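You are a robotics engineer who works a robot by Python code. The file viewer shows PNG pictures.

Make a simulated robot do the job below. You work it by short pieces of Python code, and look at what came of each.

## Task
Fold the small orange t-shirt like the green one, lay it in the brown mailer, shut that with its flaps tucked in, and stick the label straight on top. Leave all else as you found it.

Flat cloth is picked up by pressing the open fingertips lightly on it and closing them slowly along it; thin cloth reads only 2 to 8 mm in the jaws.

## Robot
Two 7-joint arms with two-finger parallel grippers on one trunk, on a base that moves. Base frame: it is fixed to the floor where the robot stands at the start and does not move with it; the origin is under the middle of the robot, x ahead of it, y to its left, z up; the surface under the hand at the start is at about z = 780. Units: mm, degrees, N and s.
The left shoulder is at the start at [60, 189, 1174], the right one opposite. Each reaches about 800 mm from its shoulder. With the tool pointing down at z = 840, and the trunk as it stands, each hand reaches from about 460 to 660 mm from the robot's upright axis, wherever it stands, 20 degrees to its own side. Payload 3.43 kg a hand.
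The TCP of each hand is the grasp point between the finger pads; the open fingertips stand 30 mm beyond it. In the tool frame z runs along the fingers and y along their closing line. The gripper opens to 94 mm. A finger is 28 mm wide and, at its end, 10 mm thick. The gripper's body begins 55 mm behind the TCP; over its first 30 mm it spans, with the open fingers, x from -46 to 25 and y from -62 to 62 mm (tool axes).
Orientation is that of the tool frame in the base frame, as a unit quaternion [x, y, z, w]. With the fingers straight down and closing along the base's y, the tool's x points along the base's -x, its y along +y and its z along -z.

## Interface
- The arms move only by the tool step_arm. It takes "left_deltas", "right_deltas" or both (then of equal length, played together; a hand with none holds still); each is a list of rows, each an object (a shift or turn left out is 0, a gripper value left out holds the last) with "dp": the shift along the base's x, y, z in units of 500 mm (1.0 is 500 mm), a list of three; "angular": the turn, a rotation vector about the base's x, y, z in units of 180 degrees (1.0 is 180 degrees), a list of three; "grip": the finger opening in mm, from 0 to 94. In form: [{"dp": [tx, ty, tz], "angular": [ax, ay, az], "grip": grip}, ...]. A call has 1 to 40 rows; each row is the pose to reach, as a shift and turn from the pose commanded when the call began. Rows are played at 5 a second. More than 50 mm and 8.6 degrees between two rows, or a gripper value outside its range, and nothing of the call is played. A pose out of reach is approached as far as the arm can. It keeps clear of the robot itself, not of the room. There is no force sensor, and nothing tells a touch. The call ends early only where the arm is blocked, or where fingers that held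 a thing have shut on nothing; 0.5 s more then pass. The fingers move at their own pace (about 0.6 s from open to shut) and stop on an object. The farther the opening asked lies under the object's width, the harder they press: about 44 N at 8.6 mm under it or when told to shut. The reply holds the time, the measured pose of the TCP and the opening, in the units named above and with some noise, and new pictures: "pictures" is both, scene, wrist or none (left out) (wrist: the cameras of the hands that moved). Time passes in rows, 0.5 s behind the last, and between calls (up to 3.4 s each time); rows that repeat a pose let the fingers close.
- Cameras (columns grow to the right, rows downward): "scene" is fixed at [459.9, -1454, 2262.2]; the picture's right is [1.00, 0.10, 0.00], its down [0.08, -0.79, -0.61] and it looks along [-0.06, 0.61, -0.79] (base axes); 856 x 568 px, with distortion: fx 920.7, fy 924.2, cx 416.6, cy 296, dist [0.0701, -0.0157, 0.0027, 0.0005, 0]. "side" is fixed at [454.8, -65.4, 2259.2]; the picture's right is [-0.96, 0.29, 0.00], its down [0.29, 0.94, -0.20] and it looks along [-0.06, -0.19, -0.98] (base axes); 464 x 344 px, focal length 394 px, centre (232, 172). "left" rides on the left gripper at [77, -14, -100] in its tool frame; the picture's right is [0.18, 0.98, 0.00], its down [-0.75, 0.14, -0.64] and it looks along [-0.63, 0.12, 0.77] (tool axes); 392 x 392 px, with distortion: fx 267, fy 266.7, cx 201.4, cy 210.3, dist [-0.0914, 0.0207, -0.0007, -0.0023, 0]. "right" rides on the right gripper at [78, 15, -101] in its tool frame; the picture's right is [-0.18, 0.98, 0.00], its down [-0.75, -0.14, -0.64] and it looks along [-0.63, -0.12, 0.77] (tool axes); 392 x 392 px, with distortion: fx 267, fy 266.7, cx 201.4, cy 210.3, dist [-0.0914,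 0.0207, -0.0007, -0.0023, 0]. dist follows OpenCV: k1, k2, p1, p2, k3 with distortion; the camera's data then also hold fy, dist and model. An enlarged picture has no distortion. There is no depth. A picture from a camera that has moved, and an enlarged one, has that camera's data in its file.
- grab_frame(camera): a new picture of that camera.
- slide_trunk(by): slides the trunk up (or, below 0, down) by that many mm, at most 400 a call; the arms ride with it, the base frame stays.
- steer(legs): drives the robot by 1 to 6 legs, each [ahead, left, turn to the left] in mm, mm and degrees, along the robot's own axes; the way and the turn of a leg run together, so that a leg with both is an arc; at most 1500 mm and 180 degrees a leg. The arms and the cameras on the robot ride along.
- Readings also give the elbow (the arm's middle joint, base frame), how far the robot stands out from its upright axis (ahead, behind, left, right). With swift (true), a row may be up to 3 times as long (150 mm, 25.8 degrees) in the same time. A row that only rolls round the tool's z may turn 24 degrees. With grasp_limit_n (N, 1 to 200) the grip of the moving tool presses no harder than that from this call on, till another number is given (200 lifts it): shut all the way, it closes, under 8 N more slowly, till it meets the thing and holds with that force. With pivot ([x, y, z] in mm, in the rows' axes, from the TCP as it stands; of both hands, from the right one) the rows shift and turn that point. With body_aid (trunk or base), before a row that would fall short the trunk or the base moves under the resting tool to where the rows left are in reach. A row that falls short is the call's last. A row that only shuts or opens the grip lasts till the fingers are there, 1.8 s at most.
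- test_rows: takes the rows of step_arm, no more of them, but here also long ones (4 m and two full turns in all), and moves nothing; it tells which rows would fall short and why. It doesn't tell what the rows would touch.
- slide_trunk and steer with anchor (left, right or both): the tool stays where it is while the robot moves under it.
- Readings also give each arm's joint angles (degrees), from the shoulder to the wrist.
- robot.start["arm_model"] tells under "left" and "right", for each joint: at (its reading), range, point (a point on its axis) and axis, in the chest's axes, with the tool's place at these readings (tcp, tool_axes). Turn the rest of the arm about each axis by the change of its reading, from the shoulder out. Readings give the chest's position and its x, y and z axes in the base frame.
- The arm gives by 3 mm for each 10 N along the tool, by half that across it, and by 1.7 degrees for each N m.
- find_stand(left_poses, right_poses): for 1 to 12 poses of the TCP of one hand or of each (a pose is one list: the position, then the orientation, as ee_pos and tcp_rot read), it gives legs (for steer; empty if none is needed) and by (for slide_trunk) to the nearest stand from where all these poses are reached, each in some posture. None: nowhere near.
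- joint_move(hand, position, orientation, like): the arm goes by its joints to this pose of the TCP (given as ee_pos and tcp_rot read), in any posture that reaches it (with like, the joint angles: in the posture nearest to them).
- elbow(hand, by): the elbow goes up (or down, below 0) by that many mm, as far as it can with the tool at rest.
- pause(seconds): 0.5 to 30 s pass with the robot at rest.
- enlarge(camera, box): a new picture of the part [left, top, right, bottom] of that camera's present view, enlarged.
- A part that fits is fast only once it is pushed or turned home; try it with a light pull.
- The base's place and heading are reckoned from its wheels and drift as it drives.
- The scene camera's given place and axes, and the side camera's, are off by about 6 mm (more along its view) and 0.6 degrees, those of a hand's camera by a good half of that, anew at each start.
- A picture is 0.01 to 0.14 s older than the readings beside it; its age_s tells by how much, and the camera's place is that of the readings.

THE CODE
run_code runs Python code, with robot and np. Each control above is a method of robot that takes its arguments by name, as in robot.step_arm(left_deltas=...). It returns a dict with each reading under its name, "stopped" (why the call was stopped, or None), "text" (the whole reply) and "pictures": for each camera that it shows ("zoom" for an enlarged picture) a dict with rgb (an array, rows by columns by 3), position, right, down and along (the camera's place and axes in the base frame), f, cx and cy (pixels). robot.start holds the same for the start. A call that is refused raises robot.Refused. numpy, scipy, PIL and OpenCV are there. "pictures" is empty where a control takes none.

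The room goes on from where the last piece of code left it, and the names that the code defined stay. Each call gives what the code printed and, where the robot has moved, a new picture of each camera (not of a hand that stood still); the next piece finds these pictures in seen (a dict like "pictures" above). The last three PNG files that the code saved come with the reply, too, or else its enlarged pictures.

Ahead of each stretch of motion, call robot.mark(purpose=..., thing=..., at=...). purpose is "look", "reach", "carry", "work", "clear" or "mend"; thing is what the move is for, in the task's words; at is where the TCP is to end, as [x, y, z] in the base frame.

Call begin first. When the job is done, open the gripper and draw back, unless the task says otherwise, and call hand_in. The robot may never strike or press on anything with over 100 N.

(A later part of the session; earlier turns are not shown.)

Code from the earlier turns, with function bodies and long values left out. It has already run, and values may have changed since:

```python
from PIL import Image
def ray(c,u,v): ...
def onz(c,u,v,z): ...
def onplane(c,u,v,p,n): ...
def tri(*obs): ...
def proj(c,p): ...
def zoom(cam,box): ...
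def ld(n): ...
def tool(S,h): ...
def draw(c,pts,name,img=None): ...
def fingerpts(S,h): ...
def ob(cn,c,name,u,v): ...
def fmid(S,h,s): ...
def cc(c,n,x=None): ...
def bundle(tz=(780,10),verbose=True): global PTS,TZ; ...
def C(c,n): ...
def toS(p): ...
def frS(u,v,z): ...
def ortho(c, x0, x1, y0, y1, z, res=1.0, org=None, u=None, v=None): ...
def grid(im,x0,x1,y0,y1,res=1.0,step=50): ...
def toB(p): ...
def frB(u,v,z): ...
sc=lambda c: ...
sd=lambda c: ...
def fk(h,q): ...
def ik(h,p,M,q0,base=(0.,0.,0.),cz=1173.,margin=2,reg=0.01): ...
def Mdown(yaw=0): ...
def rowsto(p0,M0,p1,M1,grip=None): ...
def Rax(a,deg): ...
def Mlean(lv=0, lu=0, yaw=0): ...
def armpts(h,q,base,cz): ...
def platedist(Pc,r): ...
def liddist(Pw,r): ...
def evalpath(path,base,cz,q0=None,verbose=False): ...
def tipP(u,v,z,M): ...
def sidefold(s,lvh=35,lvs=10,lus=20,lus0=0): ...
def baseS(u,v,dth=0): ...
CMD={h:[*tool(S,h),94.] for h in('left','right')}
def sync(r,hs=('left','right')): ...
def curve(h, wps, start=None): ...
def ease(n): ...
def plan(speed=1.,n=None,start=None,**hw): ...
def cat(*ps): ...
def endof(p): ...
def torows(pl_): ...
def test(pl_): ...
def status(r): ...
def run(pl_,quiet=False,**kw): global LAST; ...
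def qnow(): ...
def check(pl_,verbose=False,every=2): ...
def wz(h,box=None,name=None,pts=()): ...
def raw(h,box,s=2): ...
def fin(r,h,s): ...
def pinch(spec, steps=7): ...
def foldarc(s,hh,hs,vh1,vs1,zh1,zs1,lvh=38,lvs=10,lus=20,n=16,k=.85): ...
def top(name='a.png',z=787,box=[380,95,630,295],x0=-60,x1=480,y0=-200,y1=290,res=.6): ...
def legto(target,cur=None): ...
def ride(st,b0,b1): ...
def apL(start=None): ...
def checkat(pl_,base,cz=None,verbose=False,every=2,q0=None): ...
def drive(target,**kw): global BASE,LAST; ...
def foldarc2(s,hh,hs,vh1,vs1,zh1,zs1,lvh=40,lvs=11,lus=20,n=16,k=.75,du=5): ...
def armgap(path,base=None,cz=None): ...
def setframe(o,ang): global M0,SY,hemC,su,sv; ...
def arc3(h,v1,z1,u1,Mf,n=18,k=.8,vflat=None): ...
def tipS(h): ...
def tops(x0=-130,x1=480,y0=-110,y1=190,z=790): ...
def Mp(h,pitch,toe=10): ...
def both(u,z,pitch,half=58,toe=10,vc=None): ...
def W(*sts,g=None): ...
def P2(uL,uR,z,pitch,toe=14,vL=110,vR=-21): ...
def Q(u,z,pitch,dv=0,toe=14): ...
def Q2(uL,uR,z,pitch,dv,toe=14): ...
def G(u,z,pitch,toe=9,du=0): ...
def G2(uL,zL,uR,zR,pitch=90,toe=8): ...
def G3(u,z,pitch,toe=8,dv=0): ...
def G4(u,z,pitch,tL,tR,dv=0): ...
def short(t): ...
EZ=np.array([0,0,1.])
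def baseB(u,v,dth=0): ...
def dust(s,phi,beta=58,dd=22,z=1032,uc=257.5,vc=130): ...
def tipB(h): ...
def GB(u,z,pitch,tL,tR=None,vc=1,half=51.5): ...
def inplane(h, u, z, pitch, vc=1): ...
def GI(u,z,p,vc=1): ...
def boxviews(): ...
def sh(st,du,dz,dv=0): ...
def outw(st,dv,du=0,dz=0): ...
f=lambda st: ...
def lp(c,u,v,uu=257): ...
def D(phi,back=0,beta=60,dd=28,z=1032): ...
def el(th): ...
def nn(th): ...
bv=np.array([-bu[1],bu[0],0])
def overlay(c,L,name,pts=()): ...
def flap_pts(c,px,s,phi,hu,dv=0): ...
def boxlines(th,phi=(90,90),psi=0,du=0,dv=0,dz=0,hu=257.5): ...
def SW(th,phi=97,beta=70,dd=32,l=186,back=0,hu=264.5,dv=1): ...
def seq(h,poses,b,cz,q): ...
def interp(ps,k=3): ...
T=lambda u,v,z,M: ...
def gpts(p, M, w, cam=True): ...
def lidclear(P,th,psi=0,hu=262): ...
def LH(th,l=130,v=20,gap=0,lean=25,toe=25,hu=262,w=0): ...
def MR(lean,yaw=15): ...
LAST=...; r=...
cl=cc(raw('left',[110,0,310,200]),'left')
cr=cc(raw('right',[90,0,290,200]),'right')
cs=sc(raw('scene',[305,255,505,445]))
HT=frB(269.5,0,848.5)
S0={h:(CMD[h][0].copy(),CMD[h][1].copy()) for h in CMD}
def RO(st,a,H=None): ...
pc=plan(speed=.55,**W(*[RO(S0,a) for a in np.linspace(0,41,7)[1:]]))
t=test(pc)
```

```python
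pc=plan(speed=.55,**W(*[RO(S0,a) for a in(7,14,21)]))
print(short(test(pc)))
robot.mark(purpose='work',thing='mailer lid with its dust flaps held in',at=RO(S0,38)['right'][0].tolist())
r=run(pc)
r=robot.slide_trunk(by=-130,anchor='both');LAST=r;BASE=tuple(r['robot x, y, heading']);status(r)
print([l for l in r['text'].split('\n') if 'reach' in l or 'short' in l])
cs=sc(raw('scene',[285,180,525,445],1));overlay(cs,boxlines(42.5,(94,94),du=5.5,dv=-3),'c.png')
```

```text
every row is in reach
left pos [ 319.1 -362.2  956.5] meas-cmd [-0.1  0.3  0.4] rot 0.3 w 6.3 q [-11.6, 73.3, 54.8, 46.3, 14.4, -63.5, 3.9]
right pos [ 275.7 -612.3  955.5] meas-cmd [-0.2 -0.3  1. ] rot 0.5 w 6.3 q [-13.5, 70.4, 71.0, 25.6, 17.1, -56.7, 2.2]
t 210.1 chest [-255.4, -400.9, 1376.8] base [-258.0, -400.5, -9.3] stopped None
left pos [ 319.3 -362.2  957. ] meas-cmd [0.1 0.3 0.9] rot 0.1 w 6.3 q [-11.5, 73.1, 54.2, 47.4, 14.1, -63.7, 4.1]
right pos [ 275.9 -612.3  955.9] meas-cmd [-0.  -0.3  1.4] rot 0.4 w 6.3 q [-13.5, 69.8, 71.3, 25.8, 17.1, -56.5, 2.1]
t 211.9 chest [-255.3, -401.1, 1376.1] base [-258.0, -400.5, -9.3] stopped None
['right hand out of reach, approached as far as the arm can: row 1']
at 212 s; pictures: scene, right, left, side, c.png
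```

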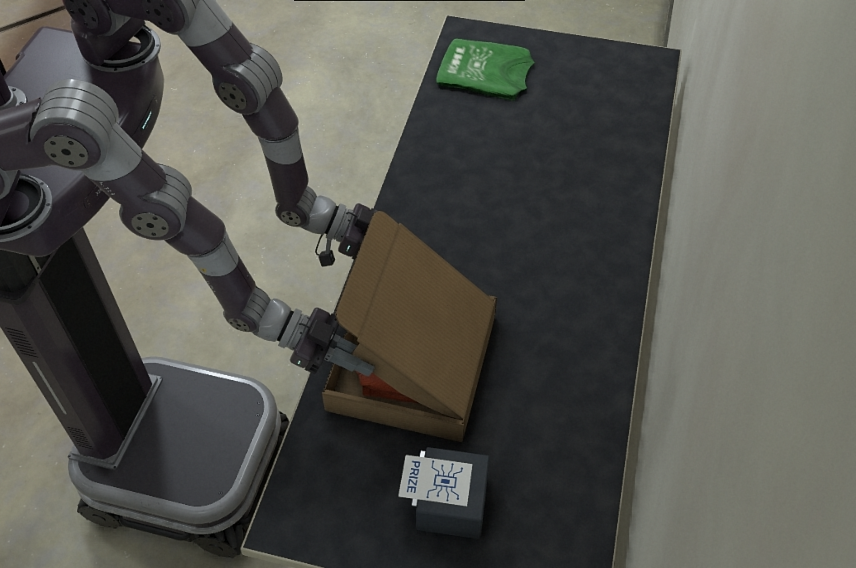

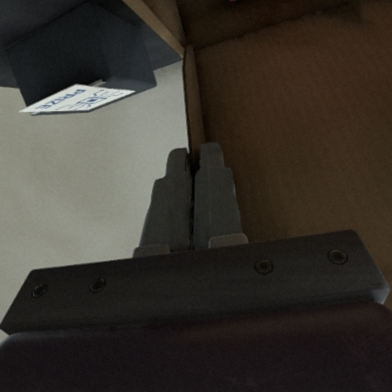

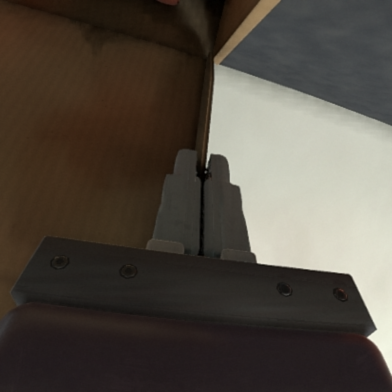

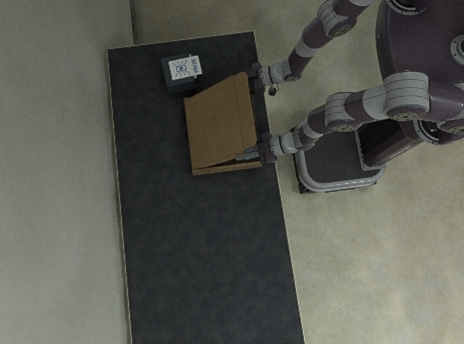

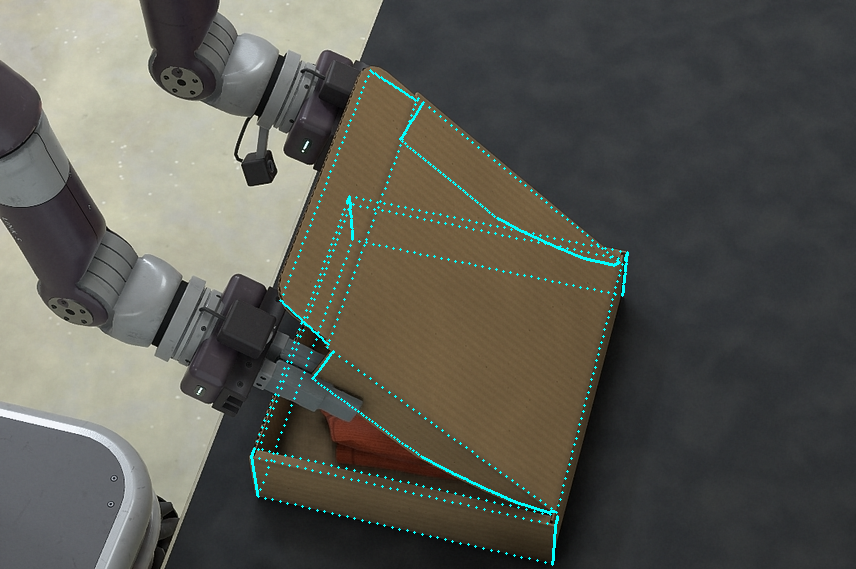

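```python
for a in(36,38,39):
    pc=plan(speed=.5,**W(*[RO(S0,x) for x in np.linspace(21,a,4)[1:]]));print(a,len(pc['left']),test(pc)[:500])
cl=cc(raw('left',[130,0,310,180]),'left');cr=cc(raw('right',[100,0,280,180]),'right')
g=lambda im:(255*(im/255.)**.6).astype('u1')
Image.fromarray(np.hstack([g(cl['rgb']),g(cr['rgb'])])).save('a.png')
```

```text
36 6 every row is in reach
38 7 every row is in reach
39 7 every row is in reach
at 212 s; pictures: scene, side, a.png
```

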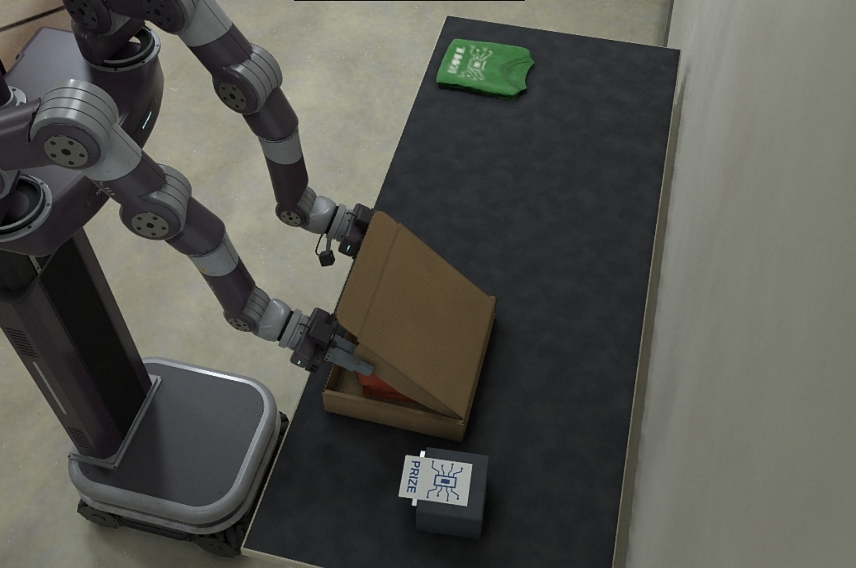

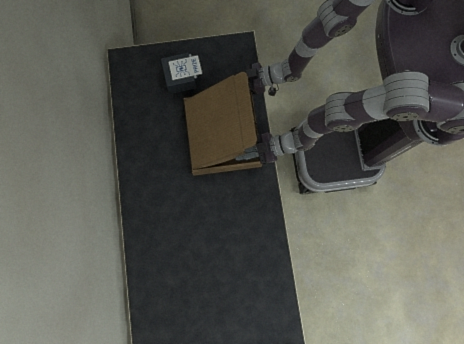

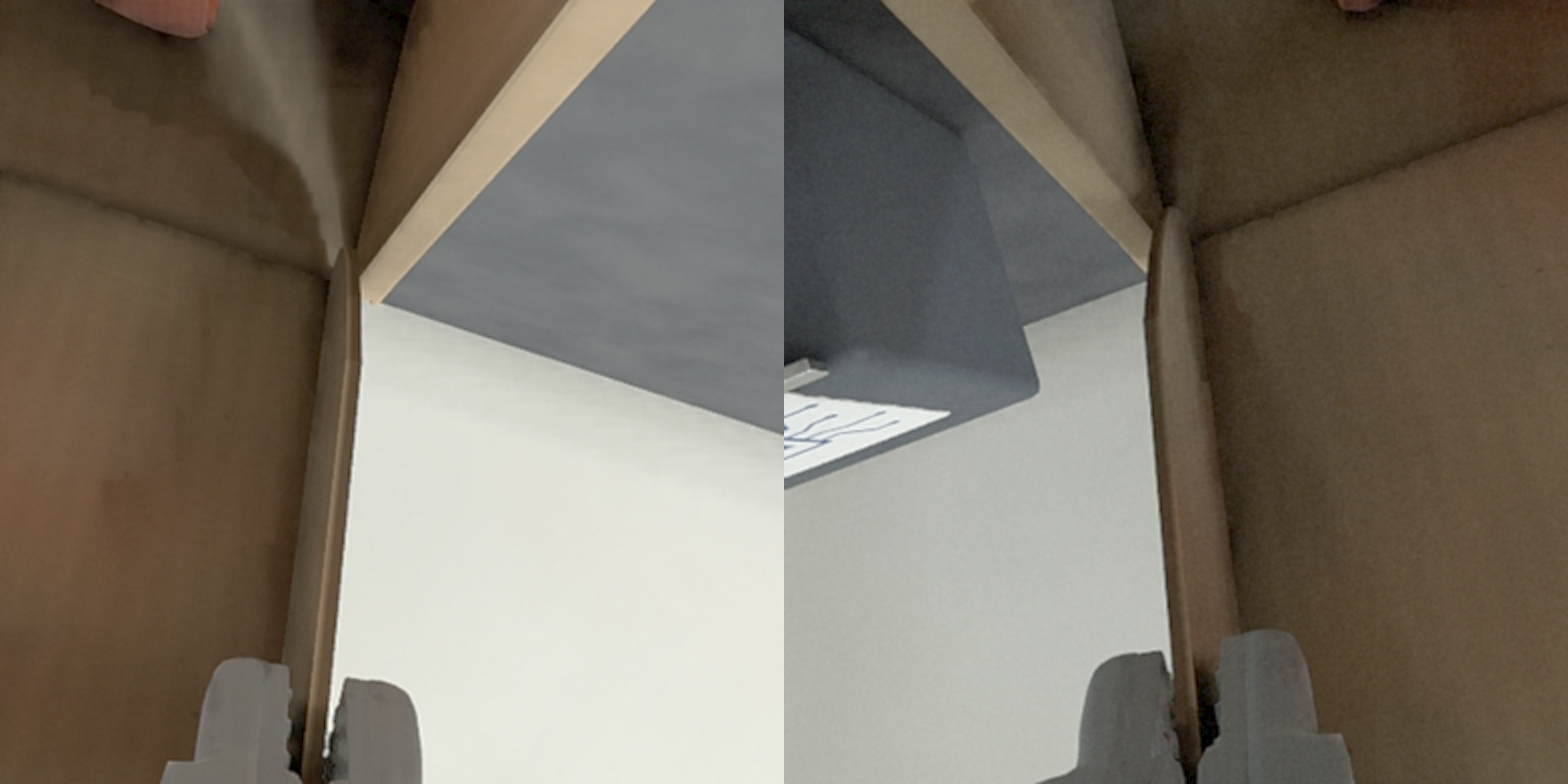

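```python
r=run(pc)
cs=sc(raw('scene',[285,215,505,445],2));overlay(cs,boxlines(24.5,(94,94),du=5.5,dv=-3),'c.png')
cl=cc(raw('left',[100,0,340,240]),'left');cr=cc(raw('right',[60,0,300,240]),'right')
Image.fromarray(np.hstack([g(cl['rgb']),g(cr['rgb'])])).save('a.png')
```

```text
left pos [ 295.4 -358.   892.9] meas-cmd [-0.2  0.6  1.2] rot 0.5 w 6.3 q [-12.8, 109.3, 39.5, 21.8, 14.9, -77.8, 3.8]
right pos [ 252.3 -608.6  891.8] meas-cmd [-0.7 -0.3  2.3] rot 0.7 w 6.3 q [-15.1, 111.1, 41.5, 15.3, 17.3, -75.8, 3.3]
t 214.2 chest [-256.1, -400.7, 1372.7] base [-258.1, -400.5, -9.3] stopped None
at 214 s; pictures: scene, right, left, side, c.png, a.png
```

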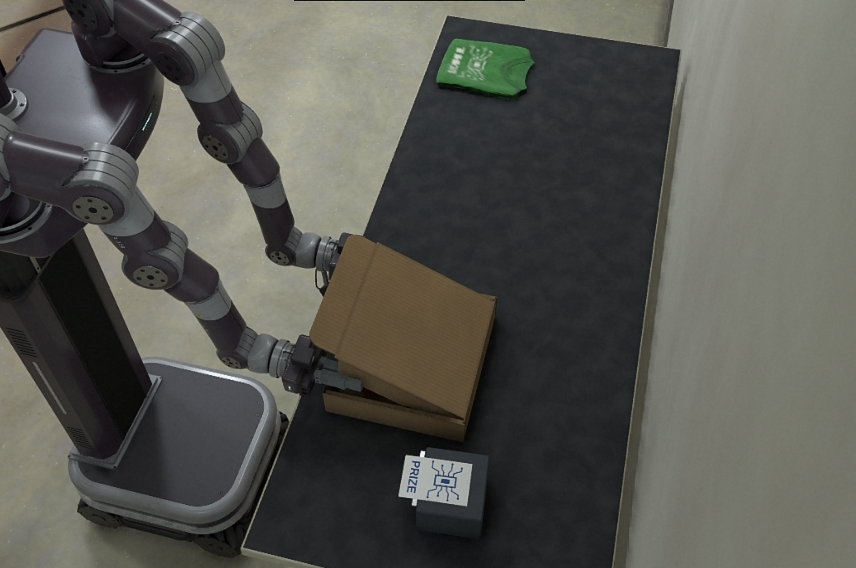

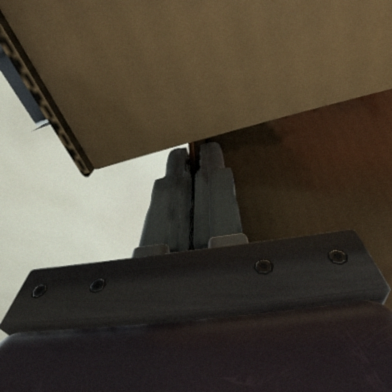

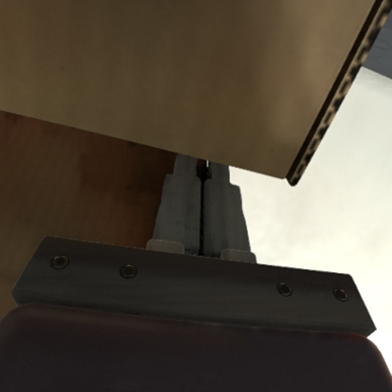

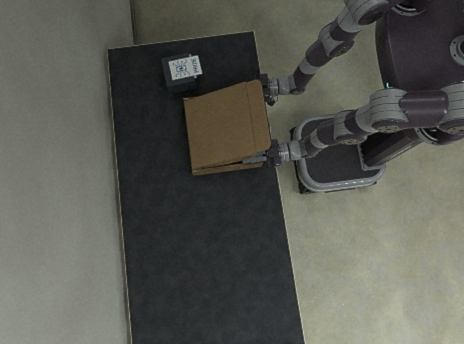

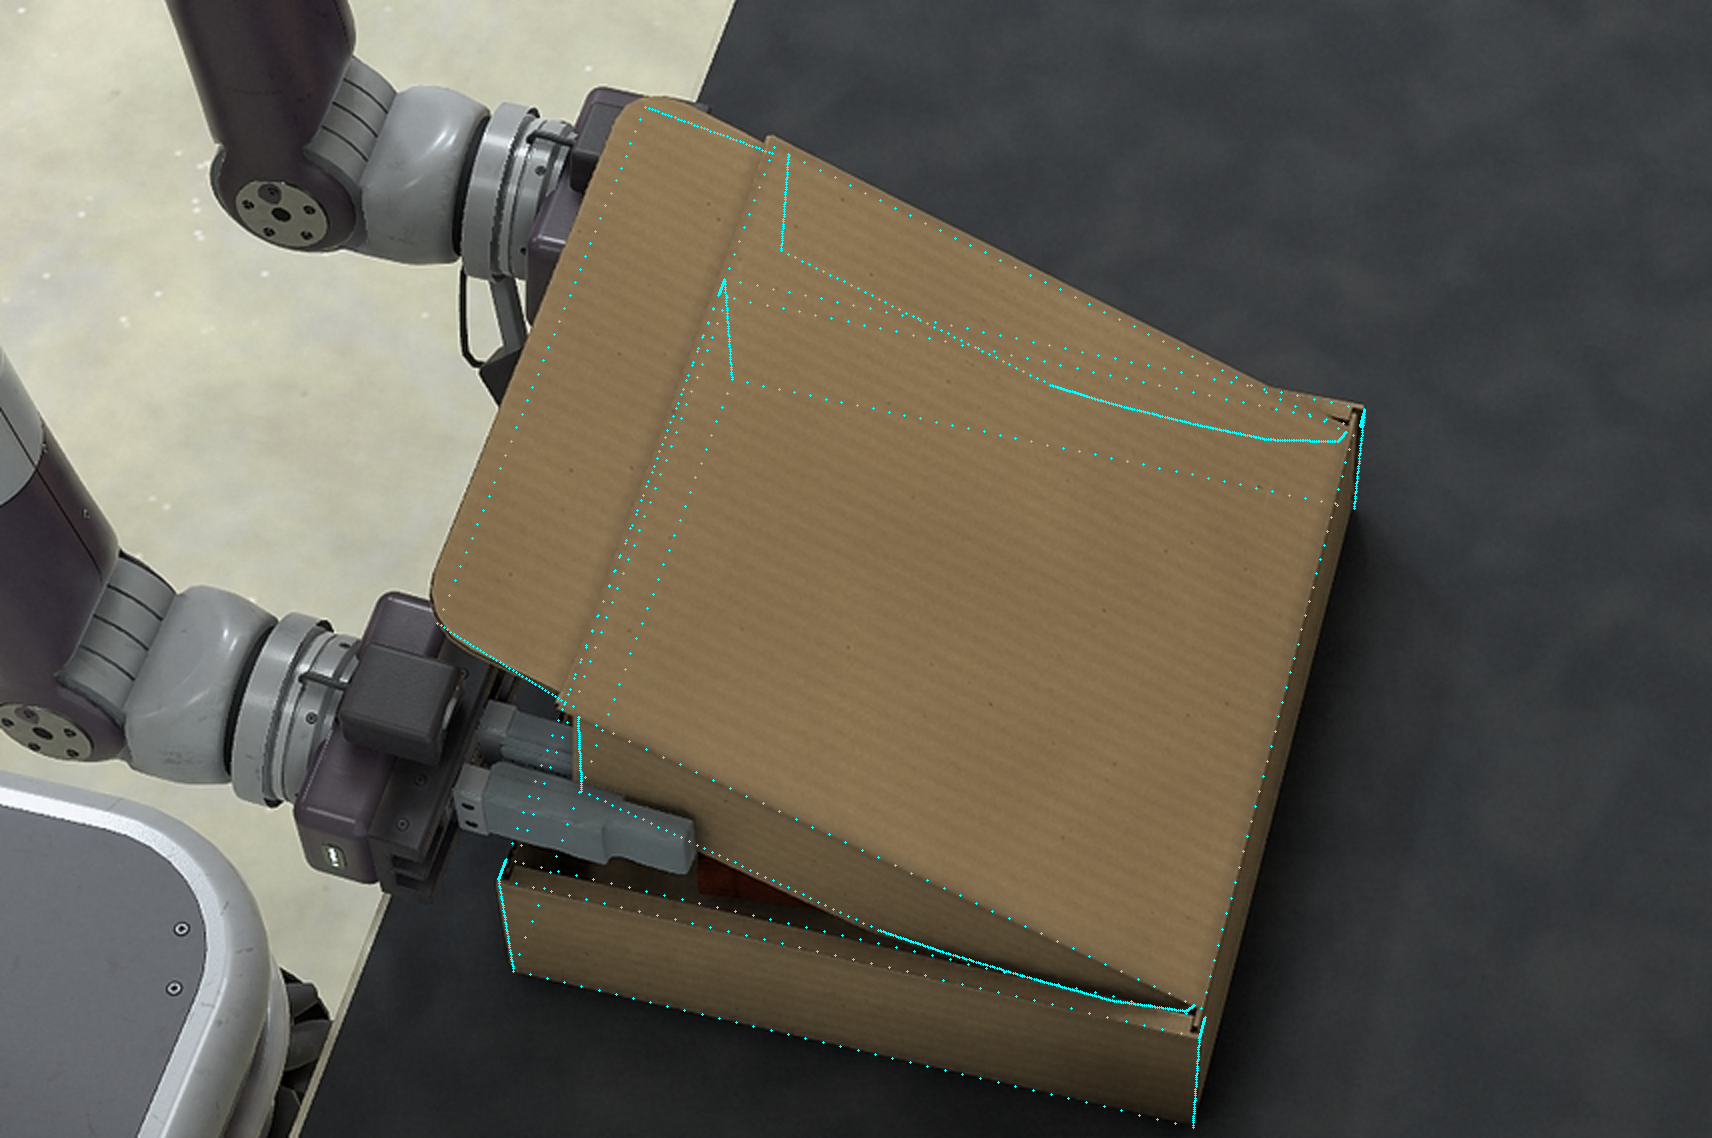

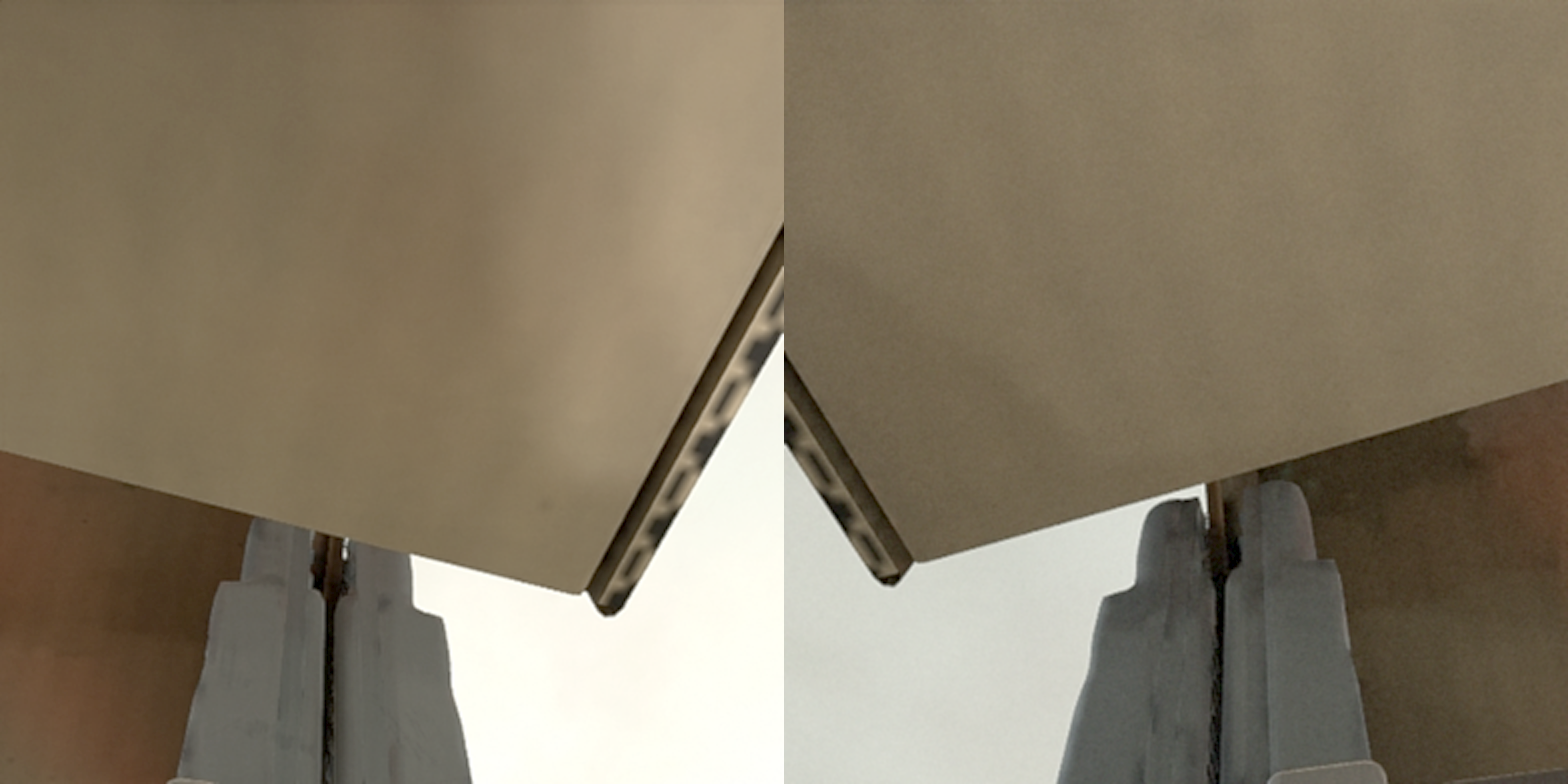

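```python
zB=raw('side',[170,65,290,185]);Image.fromarray(zB['rgb']).save('b.png')
obs={'crR':(560,701),'crL':(768,137),'hR':(1196,1012),'hL':(1352,412)}
print('wall',[toB(onz(cs,u,v,z)).round(1) for u,v,z in[(497,880,847.5),(1198,1036,847.5),(513,971,782),(1192,1123,782),(1364,408,847.5)]])
print('crease R',toB(onplane(cs,560,701,frB(0,-3-131,0),bv)).round(1),'L',toB(onplane(cs,768,137,frB(0,-3+133,0),bv)).round(1))
for th in(25,25.5,26):
    H=frB(263,0,846)-nn(th)*1.5
    f=lambda u,v:(lambda q:(round(float((q-H)@el(th)),1),round(float(toB(q)[1]),1)))(onplane(cs,u,v,H,nn(th)))
    print(th,'crease',f(560,701),f(768,137),f(663,421),'tip',f(436,565),f(520,365),f(615,125),'side',f(455,635),f(690,100))
Image.fromarray(zoom('scene',[400,385,480,445])['rgb']).save('a.png')
```

```text
wall [array([   5.3, -147.3,  847.5]), array([ 264.5, -146.1,  847.5]), array([   5.6, -146.8,  782. ]), array([ 264.5, -145.1,  782. ]), array([264.8, 140.9, 847.5])]
crease R [  33.4 -134.   955.5] L [ 30.9 130.  953.2]
25 crease (254.2, -133.6) (256.1, 128.0) (255.2, -9.8) tip (311.4, -105.7) (310.5, -15.2) (311.3, 100.5) side (296.4, -127.8) (288.7, 127.0)
25.5 crease (254.6, -134.9) (256.5, 126.3) (255.6, -11.4) tip (311.8, -107.4) (310.9, -17.1) (311.7, 98.4) side (296.7, -129.3) (289.1, 125.0)
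26 crease (255.1, -136.3) (256.9, 124.5) (256.0, -12.9) tip (312.2, -109.1) (311.3, -19.0) (312.1, 96.2) side (297.1, -130.9) (289.5, 123.0)
at 214 s; pictures: b.png, a.png
```

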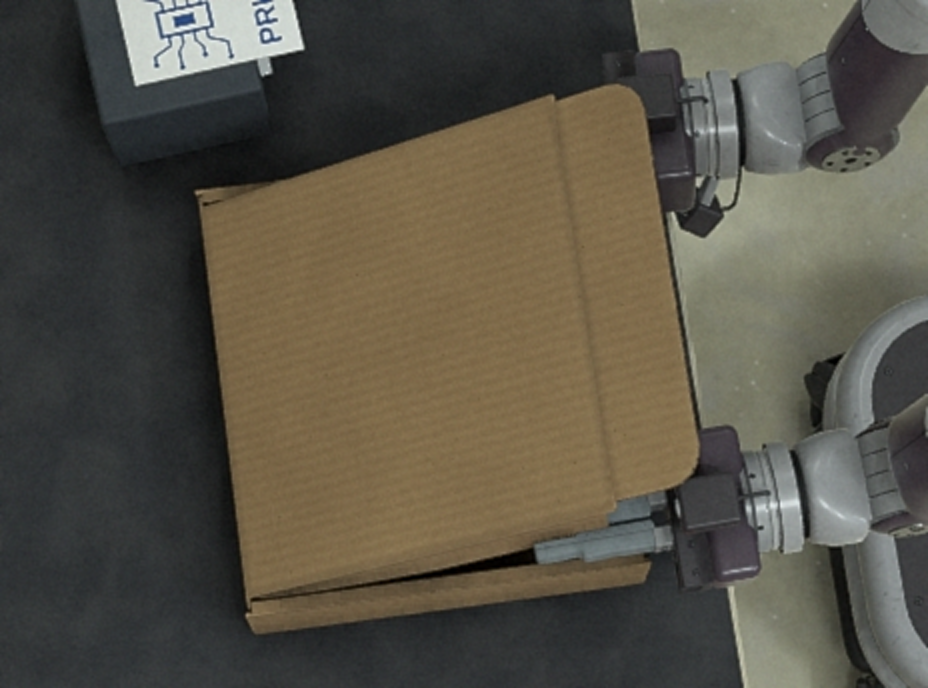

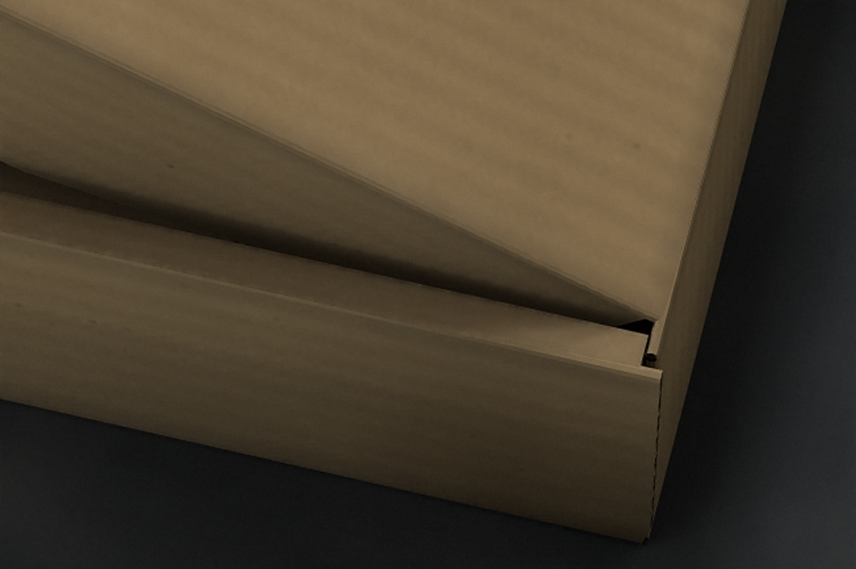

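```python
bO=frB(5.4,-3,0);BY=-9.25
bu=np.array([np.cos(np.radians(BY)),np.sin(np.radians(BY)),0]);bv=np.array([-bu[1],bu[0],0])
hemC=bO.copy();su=bu.copy();sv=bv.copy();SY=BY
LL=255.;FL=55.
overlay(sd(zB),boxlines(24.8,(94,94)),'b.png',fingerpts(LAST,'left'))
c2=sc(raw('scene',[300,340,400,410],1));overlay(c2,boxlines(24.8,(94,94)),'a.png',fingerpts(LAST,'right'))
# front wall corner as the hand cameras see it
for h,c,px in(('left',cl,(585,592)),('right',cr,(914-784,562))):
    print(h,toB(onz(c,*px,847.5)).round(1),toB(onplane(c,*px,frB(5,0,0),bu)).round(1))
def LH(th,l=130,v=20,gap=0,lean=25,toe=25,hu=262,hz=848,w=0):
    M=Mp('left',lean,toe);c=frB(hu,v,hz)+el(th)*l-nn(th)*(1.5+gap)
    cs=np.array([[x,y,30] for x in(-14,14) for y in(-10-w/2,10+w/2)])@M.T
    return c-cs[np.argmax(cs@nn(22))],M
pL,ML=CMD['left'][:2]
def Lplan(l,lean=25,toe=25,v=30,gap=8):
    wp=[(pL-ML[:,2]*8,ML,22),(pL-ML[:,2]*62+EZ*4,ML,22),(*T(12,178,915,Rax(su,25)@Mlean(0,80)),14),(*T(35,185,975,Mp('left',62,15)),0),(*T(95,110,985,Mp('left',38,25)),0),(*LH(25,l,v,gap=gap+22,lean=lean,toe=toe),0),(*LH(25,l,v,gap=gap,lean=lean,toe=toe),0)]
    return plan(speed=.8,left=wp)
for l in(130,160):
    pl=Lplan(l);print(l,len(pl['left']),test(pl)[:400])
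    print([ (round(lidclear(gpts(p,M,w),25)[0].min()),round(lidclear(gpts(p,M,w),25)[1].min())) for p,M,w in pl['left']])
```

```text
left [  6.6 139.5 847.5] [  5.  138.6 846.8]
right [   1.9 -139.3  847.5] [   5.  -141.3  848.7]
130 29 every row is in reach
[(-79, 26), (-76, 34), (-72, 42), (-70, 41), (40, 40), (40, 41), (42, 44), (44, 47), (43, 46), (41, 45), (40, 43), (38, 41), (36, 40), (36, 39), (35, 38), (36, 39), (37, 40), (38, 42), (40, 44), (39, 43), (32, 36), (35, 38), (40, 34), (47, 41), (45, 45), (46, 51), (35, 54), (19, 42), (11, 37)]
160 29 every row is in reach
[(-79, 26), (-75, 34), (-76, 42), (-70, 41), (40, 40), (40, 41), (42, 44), (44, 47), (43, 46), (42, 45), (40, 43), (38, 41), (37, 40), (36, 39), (35, 38), (35, 38), (36, 39), (38, 41), (40, 43), (41, 45), (35, 39), (33, 36), (40, 33), (44, 39), (47, 41), (44, 44), (34, 41), (19, 26), (11, 19)]
at 214 s; pictures: scene, side, b.png, a.png
```

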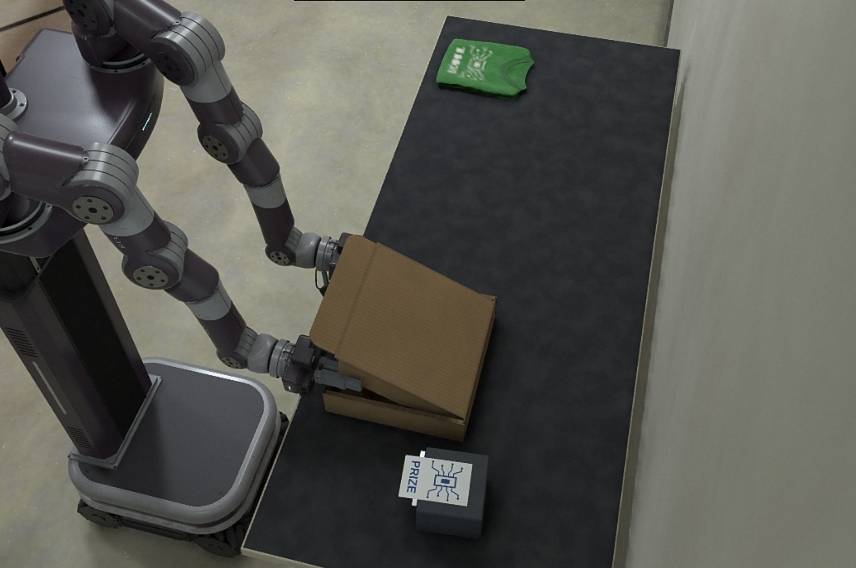

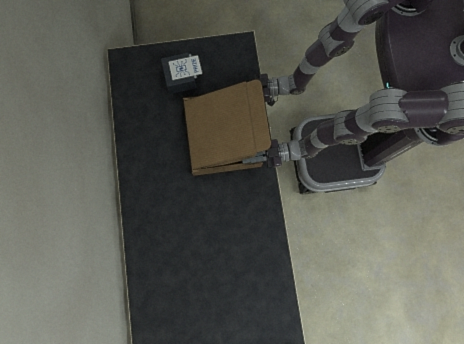

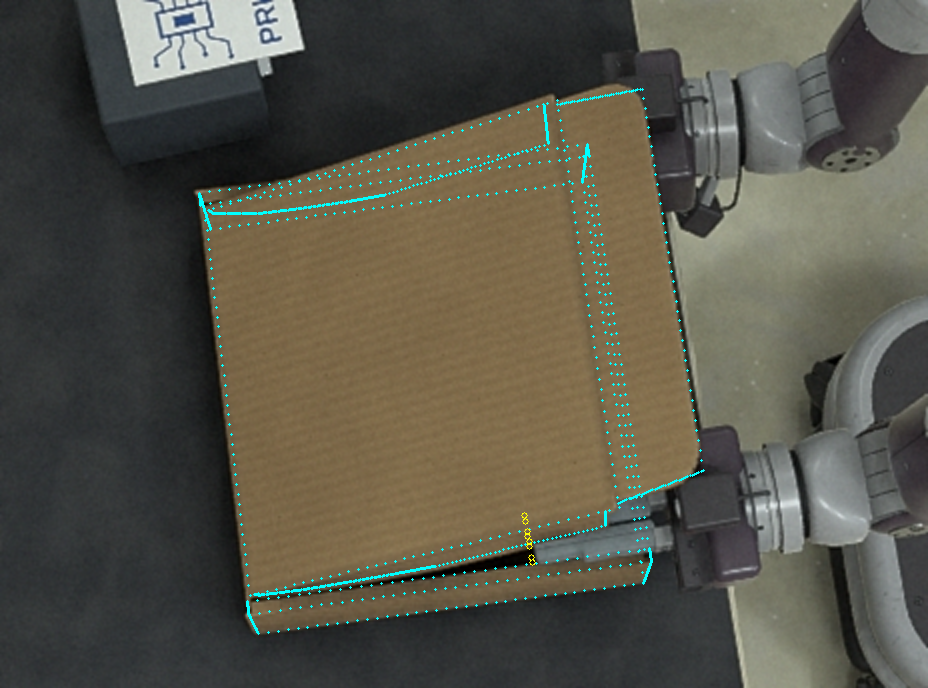

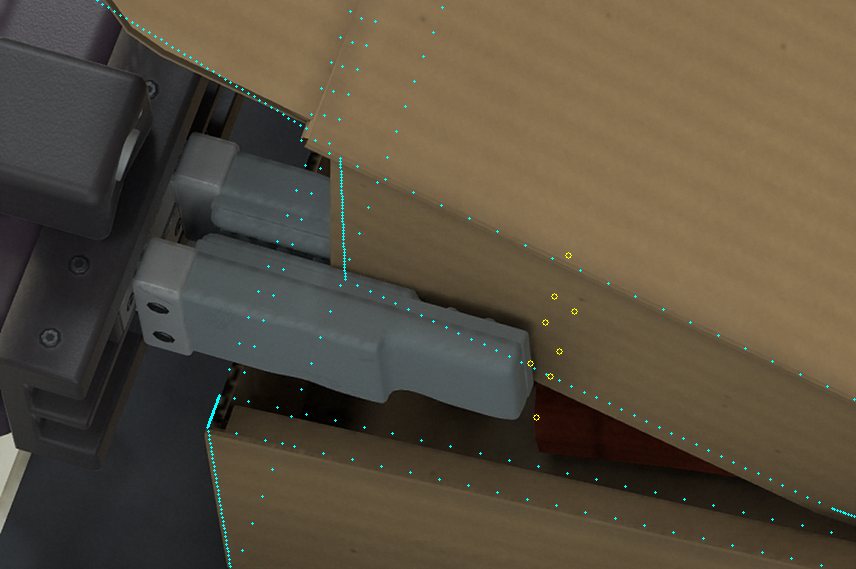

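```python
def LH(th,l=130,v=20,gap=0,lean=25,toe=25,hu=261.5,hz=846.5,w=0):
    M=Mp('left',lean,toe);c=frB(hu,v,hz)+el(th)*l-nn(th)*(1.5+gap)
    cs=np.array([[x,y,30] for x in(-14,14) for y in(-10-w/2,10+w/2)])@M.T
    return c-cs[np.argmax(cs@nn(22))],M
wp=[(pL-ML[:,2]*62+EZ*4,ML,22),(*T(12,178,915,Rax(su,25)@Mlean(0,80)),14),(*T(35,180,975,Mp('left',62,15)),0),(*T(90,105,980,Mp('left',38,25)),0),(*LH(24.8,135,30,gap=22),0),(*LH(24.8,135,30,gap=8),0),(*LH(24.8,135,30,gap=0),0)]
p0={'left':[[pL,ML,22.]]}
pl=plan(speed=.85,start=endof(p0),left=wp[:-1]);pl=cat(p0,pl);pl=cat(pl,plan(n=2,start=endof(pl),left=wp[-1:]))
print(len(pl['left']),short(test(pl)),min(min(abs(x).min() for x in lidclear(gpts(p,M,w),25)) for p,M,w in pl['left'][4:-5]))
robot.mark(purpose='reach',thing='top of the mailer lid',at=wp[-1][0].tolist())
r=run(pl)
cs=sc(raw('scene',[285,215,505,445],1));overlay(cs,boxlines(24.8,(90,90)),'c.png',fingerpts(LAST,'left'))
```

```text
31 every row is in reach 26.510949380743092
left pos [ 365.8 -468.6  941.7] meas-cmd [ 1.3 -0.3  3. ] rot 0.3 w 0.0 q [-7.8, 92.5, 1.7, 53.2, -100.6, -21.8, 19.2]
right pos [ 253.2 -609.   890.5] meas-cmd [ 0.2 -0.7  1. ] rot 0.7 w 6.6 q [-14.9, 111.6, 41.0, 15.2, 16.9, -75.6, 3.1]
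t 221.0 chest [-255.6, -400.9, 1372.7] base [-258.0, -400.5, -9.3] stopped None
at 221 s; pictures: scene, left, side, c.png
```

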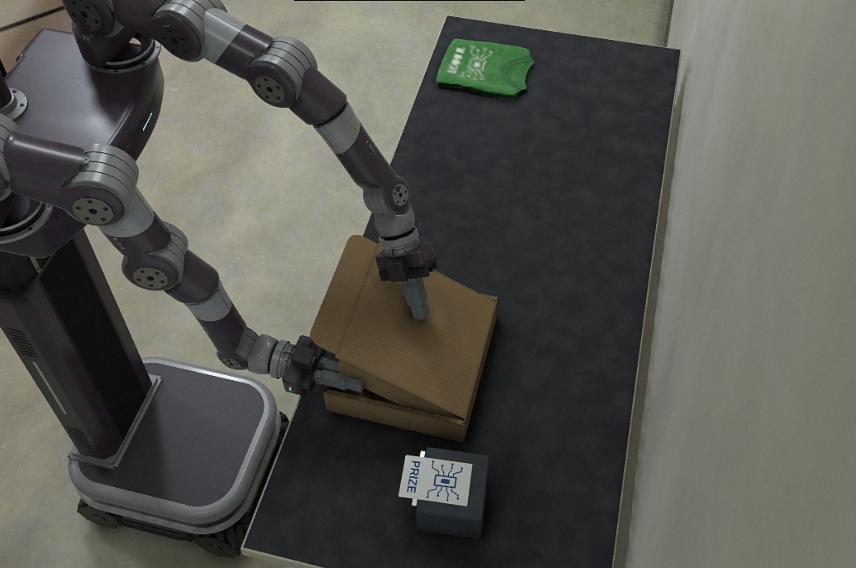

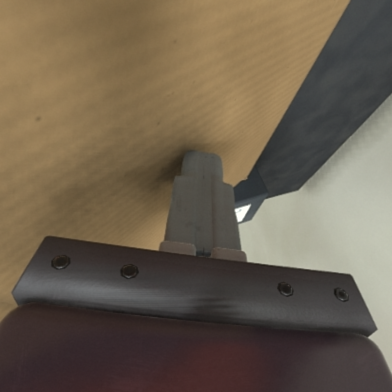

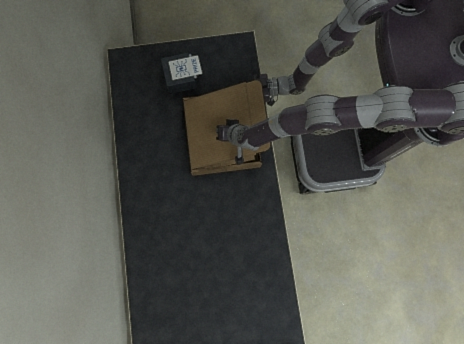

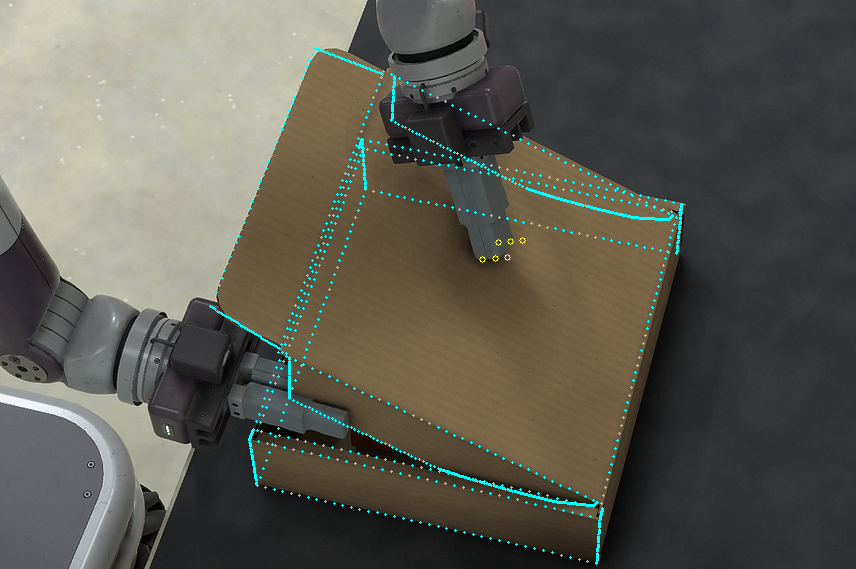

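```python
HU,HZT=261.5,847.
def crease(th,v=5): return frB(HU,v,HZT)+el(th)*LL
def MR(lean,yaw=0): return Rax(EZ,yaw)@Mp('right',lean,0)
pR,MRr=CMD['right'][:2]
M1=MR(68)
pre=crease(24.8)+el(24.8)*(FL+16)
wp=[(pR-MRr[:,2]*62+EZ*3,MRr,22),(*T(-30,-105,905,Rax(su,-28)@Mlean(0,86)),24),(*T(-46,-35,960,Rax(su,-72)@Mlean(0,90) if False else MR(72)),30),(pre-30*M1[:,2],M1,32)]
p0={'right':[[pR,MRr,22.]]}
pl=cat(p0,plan(speed=.85,start=endof(p0),right=wp))
print(len(pl['right']),test(pl)[:500],[round(min(abs(x).min() for x in lidclear(gpts(p,M,w),24.8,hu=HU))) for p,M,w in pl['right']])
print(toB(pre),check(pl))
```

```text
22 every row is in reach [24, 27, 34, 44, 49, 52, 52, 51, 49, 46, 43, 39, 35, 31, 26, 22, 18, 16, 19, 19, 22, 22]
[-34.4   5.  983.7] {'e': 0, 'plate': 27, 'arms': 42, 'lid': 88}
at 221 s; pictures: scene, side
```

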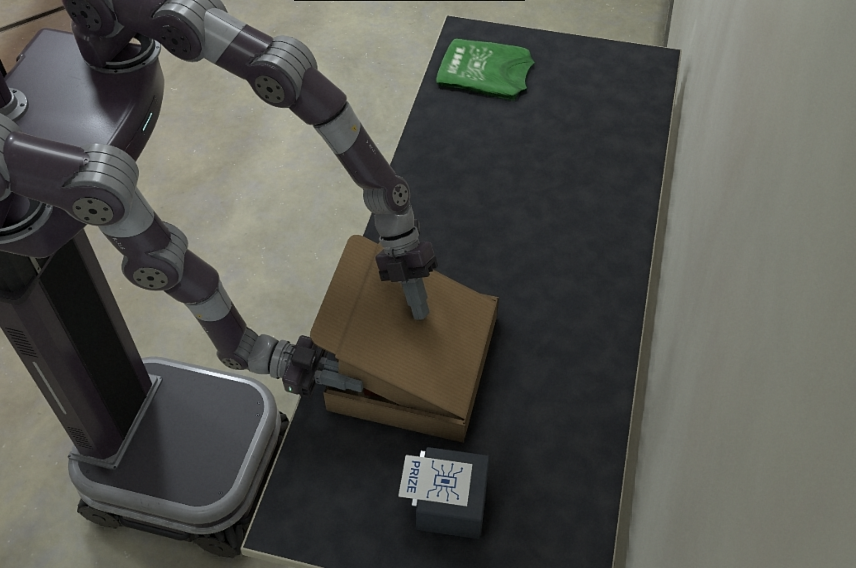

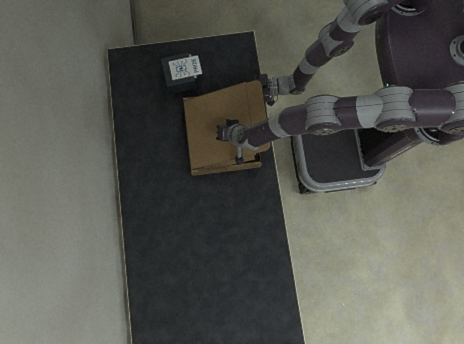

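```python
pl1=cat(p0,plan(speed=.7,start=endof(p0),right=wp[:1]))
robot.mark(purpose='clear',thing='right dust flap of the mailer',at=wp[0][0].tolist())
r=run(pl1)
cs=sc(raw('scene',[285,215,505,445],2));overlay(cs,boxlines(24.8,(90,90)),'c.png',fingerpts(LAST,'left'))
```

```text
left pos [ 365.3 -468.4  940.1] meas-cmd [ 0.8 -0.1  1.4] rot 0.1 w 0.0 q [-7.8, 92.5, 1.8, 53.2, -100.5, -21.8, 19.1]
right pos [ 191.7 -596.   897.5] meas-cmd [-0.6 -0.   1.5] rot 0.4 w 22.4 q [-20.0, 102.2, 56.1, 20.5, 21.7, -85.8, 6.4]
t 223.3 chest [-255.1, -401.2, 1372.7] base [-258.0, -400.5, -9.3] stopped None
at 223 s; pictures: scene, right, side, c.png
```

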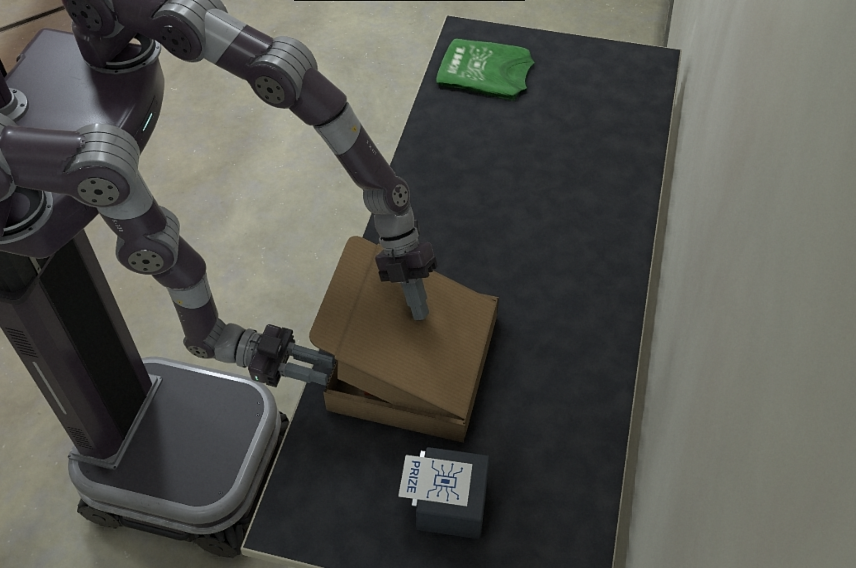

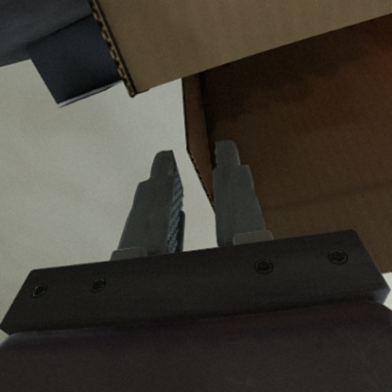

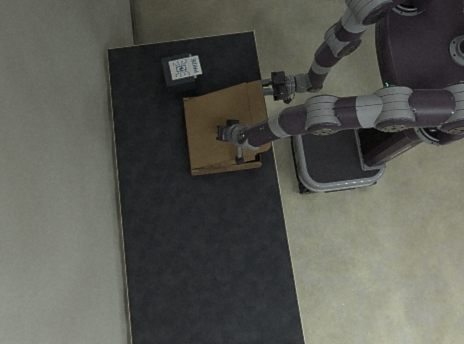

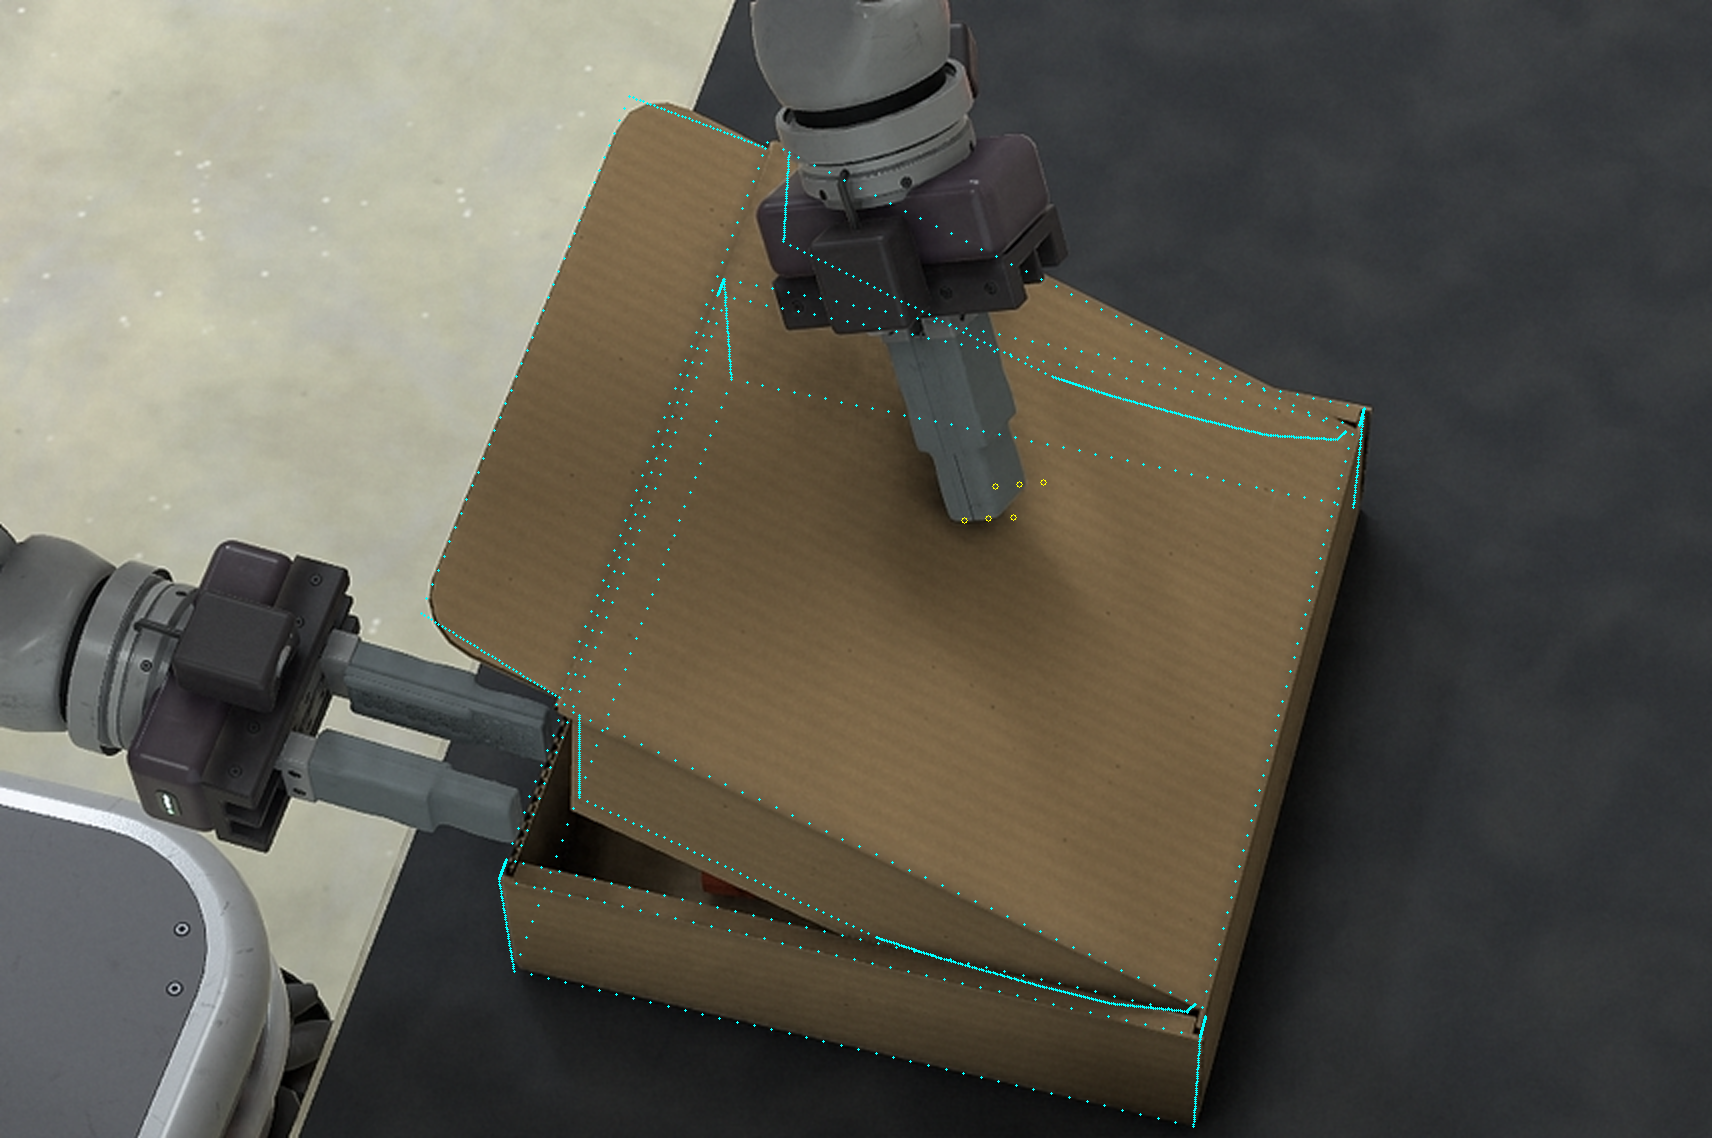

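```python
pre=crease(24.3)+el(24.3)*(FL+14)
wp2=[wp[1],wp[2],(pre-30*M1[:,2],M1,32)]
pl=plan(speed=.85,right=wp2);print(len(pl['right']),short(test(pl)))
robot.mark(purpose='reach',thing='front flap of the mailer lid',at=wp2[-1][0].tolist())
r=run(pl)
cs=sc(raw('scene',[265,215,465,425],1));overlay(cs,boxlines(24.3,(90,90)),'c.png',fingerpts(LAST,'right'))
cr=cc(raw('right',[0,0,392,392]),'right');overlay(cr,boxlines(24.3,(90,90),du=4,dz=1),'a.png',fingerpts(LAST,'right'))
```

```text
19 every row is in reach
left pos [ 364.9 -468.   939.8] meas-cmd [0.4 0.3 1.1] rot 0.2 w 0.0 q [-7.8, 92.2, 3.0, 52.2, -101.0, -21.9, 19.8]
right pos [ 166.7 -461.5  993.8] meas-cmd [-0.1 -0.1  2.2] rot 0.7 w 31.4 q [-47.9, 59.0, 61.3, 65.1, 45.9, -71.4, -85.3]
t 227.4 chest [-255.2, -400.4, 1373.0] base [-258.0, -400.5, -9.3] stopped None
at 227 s; pictures: scene, right, side, c.png, a.png
```

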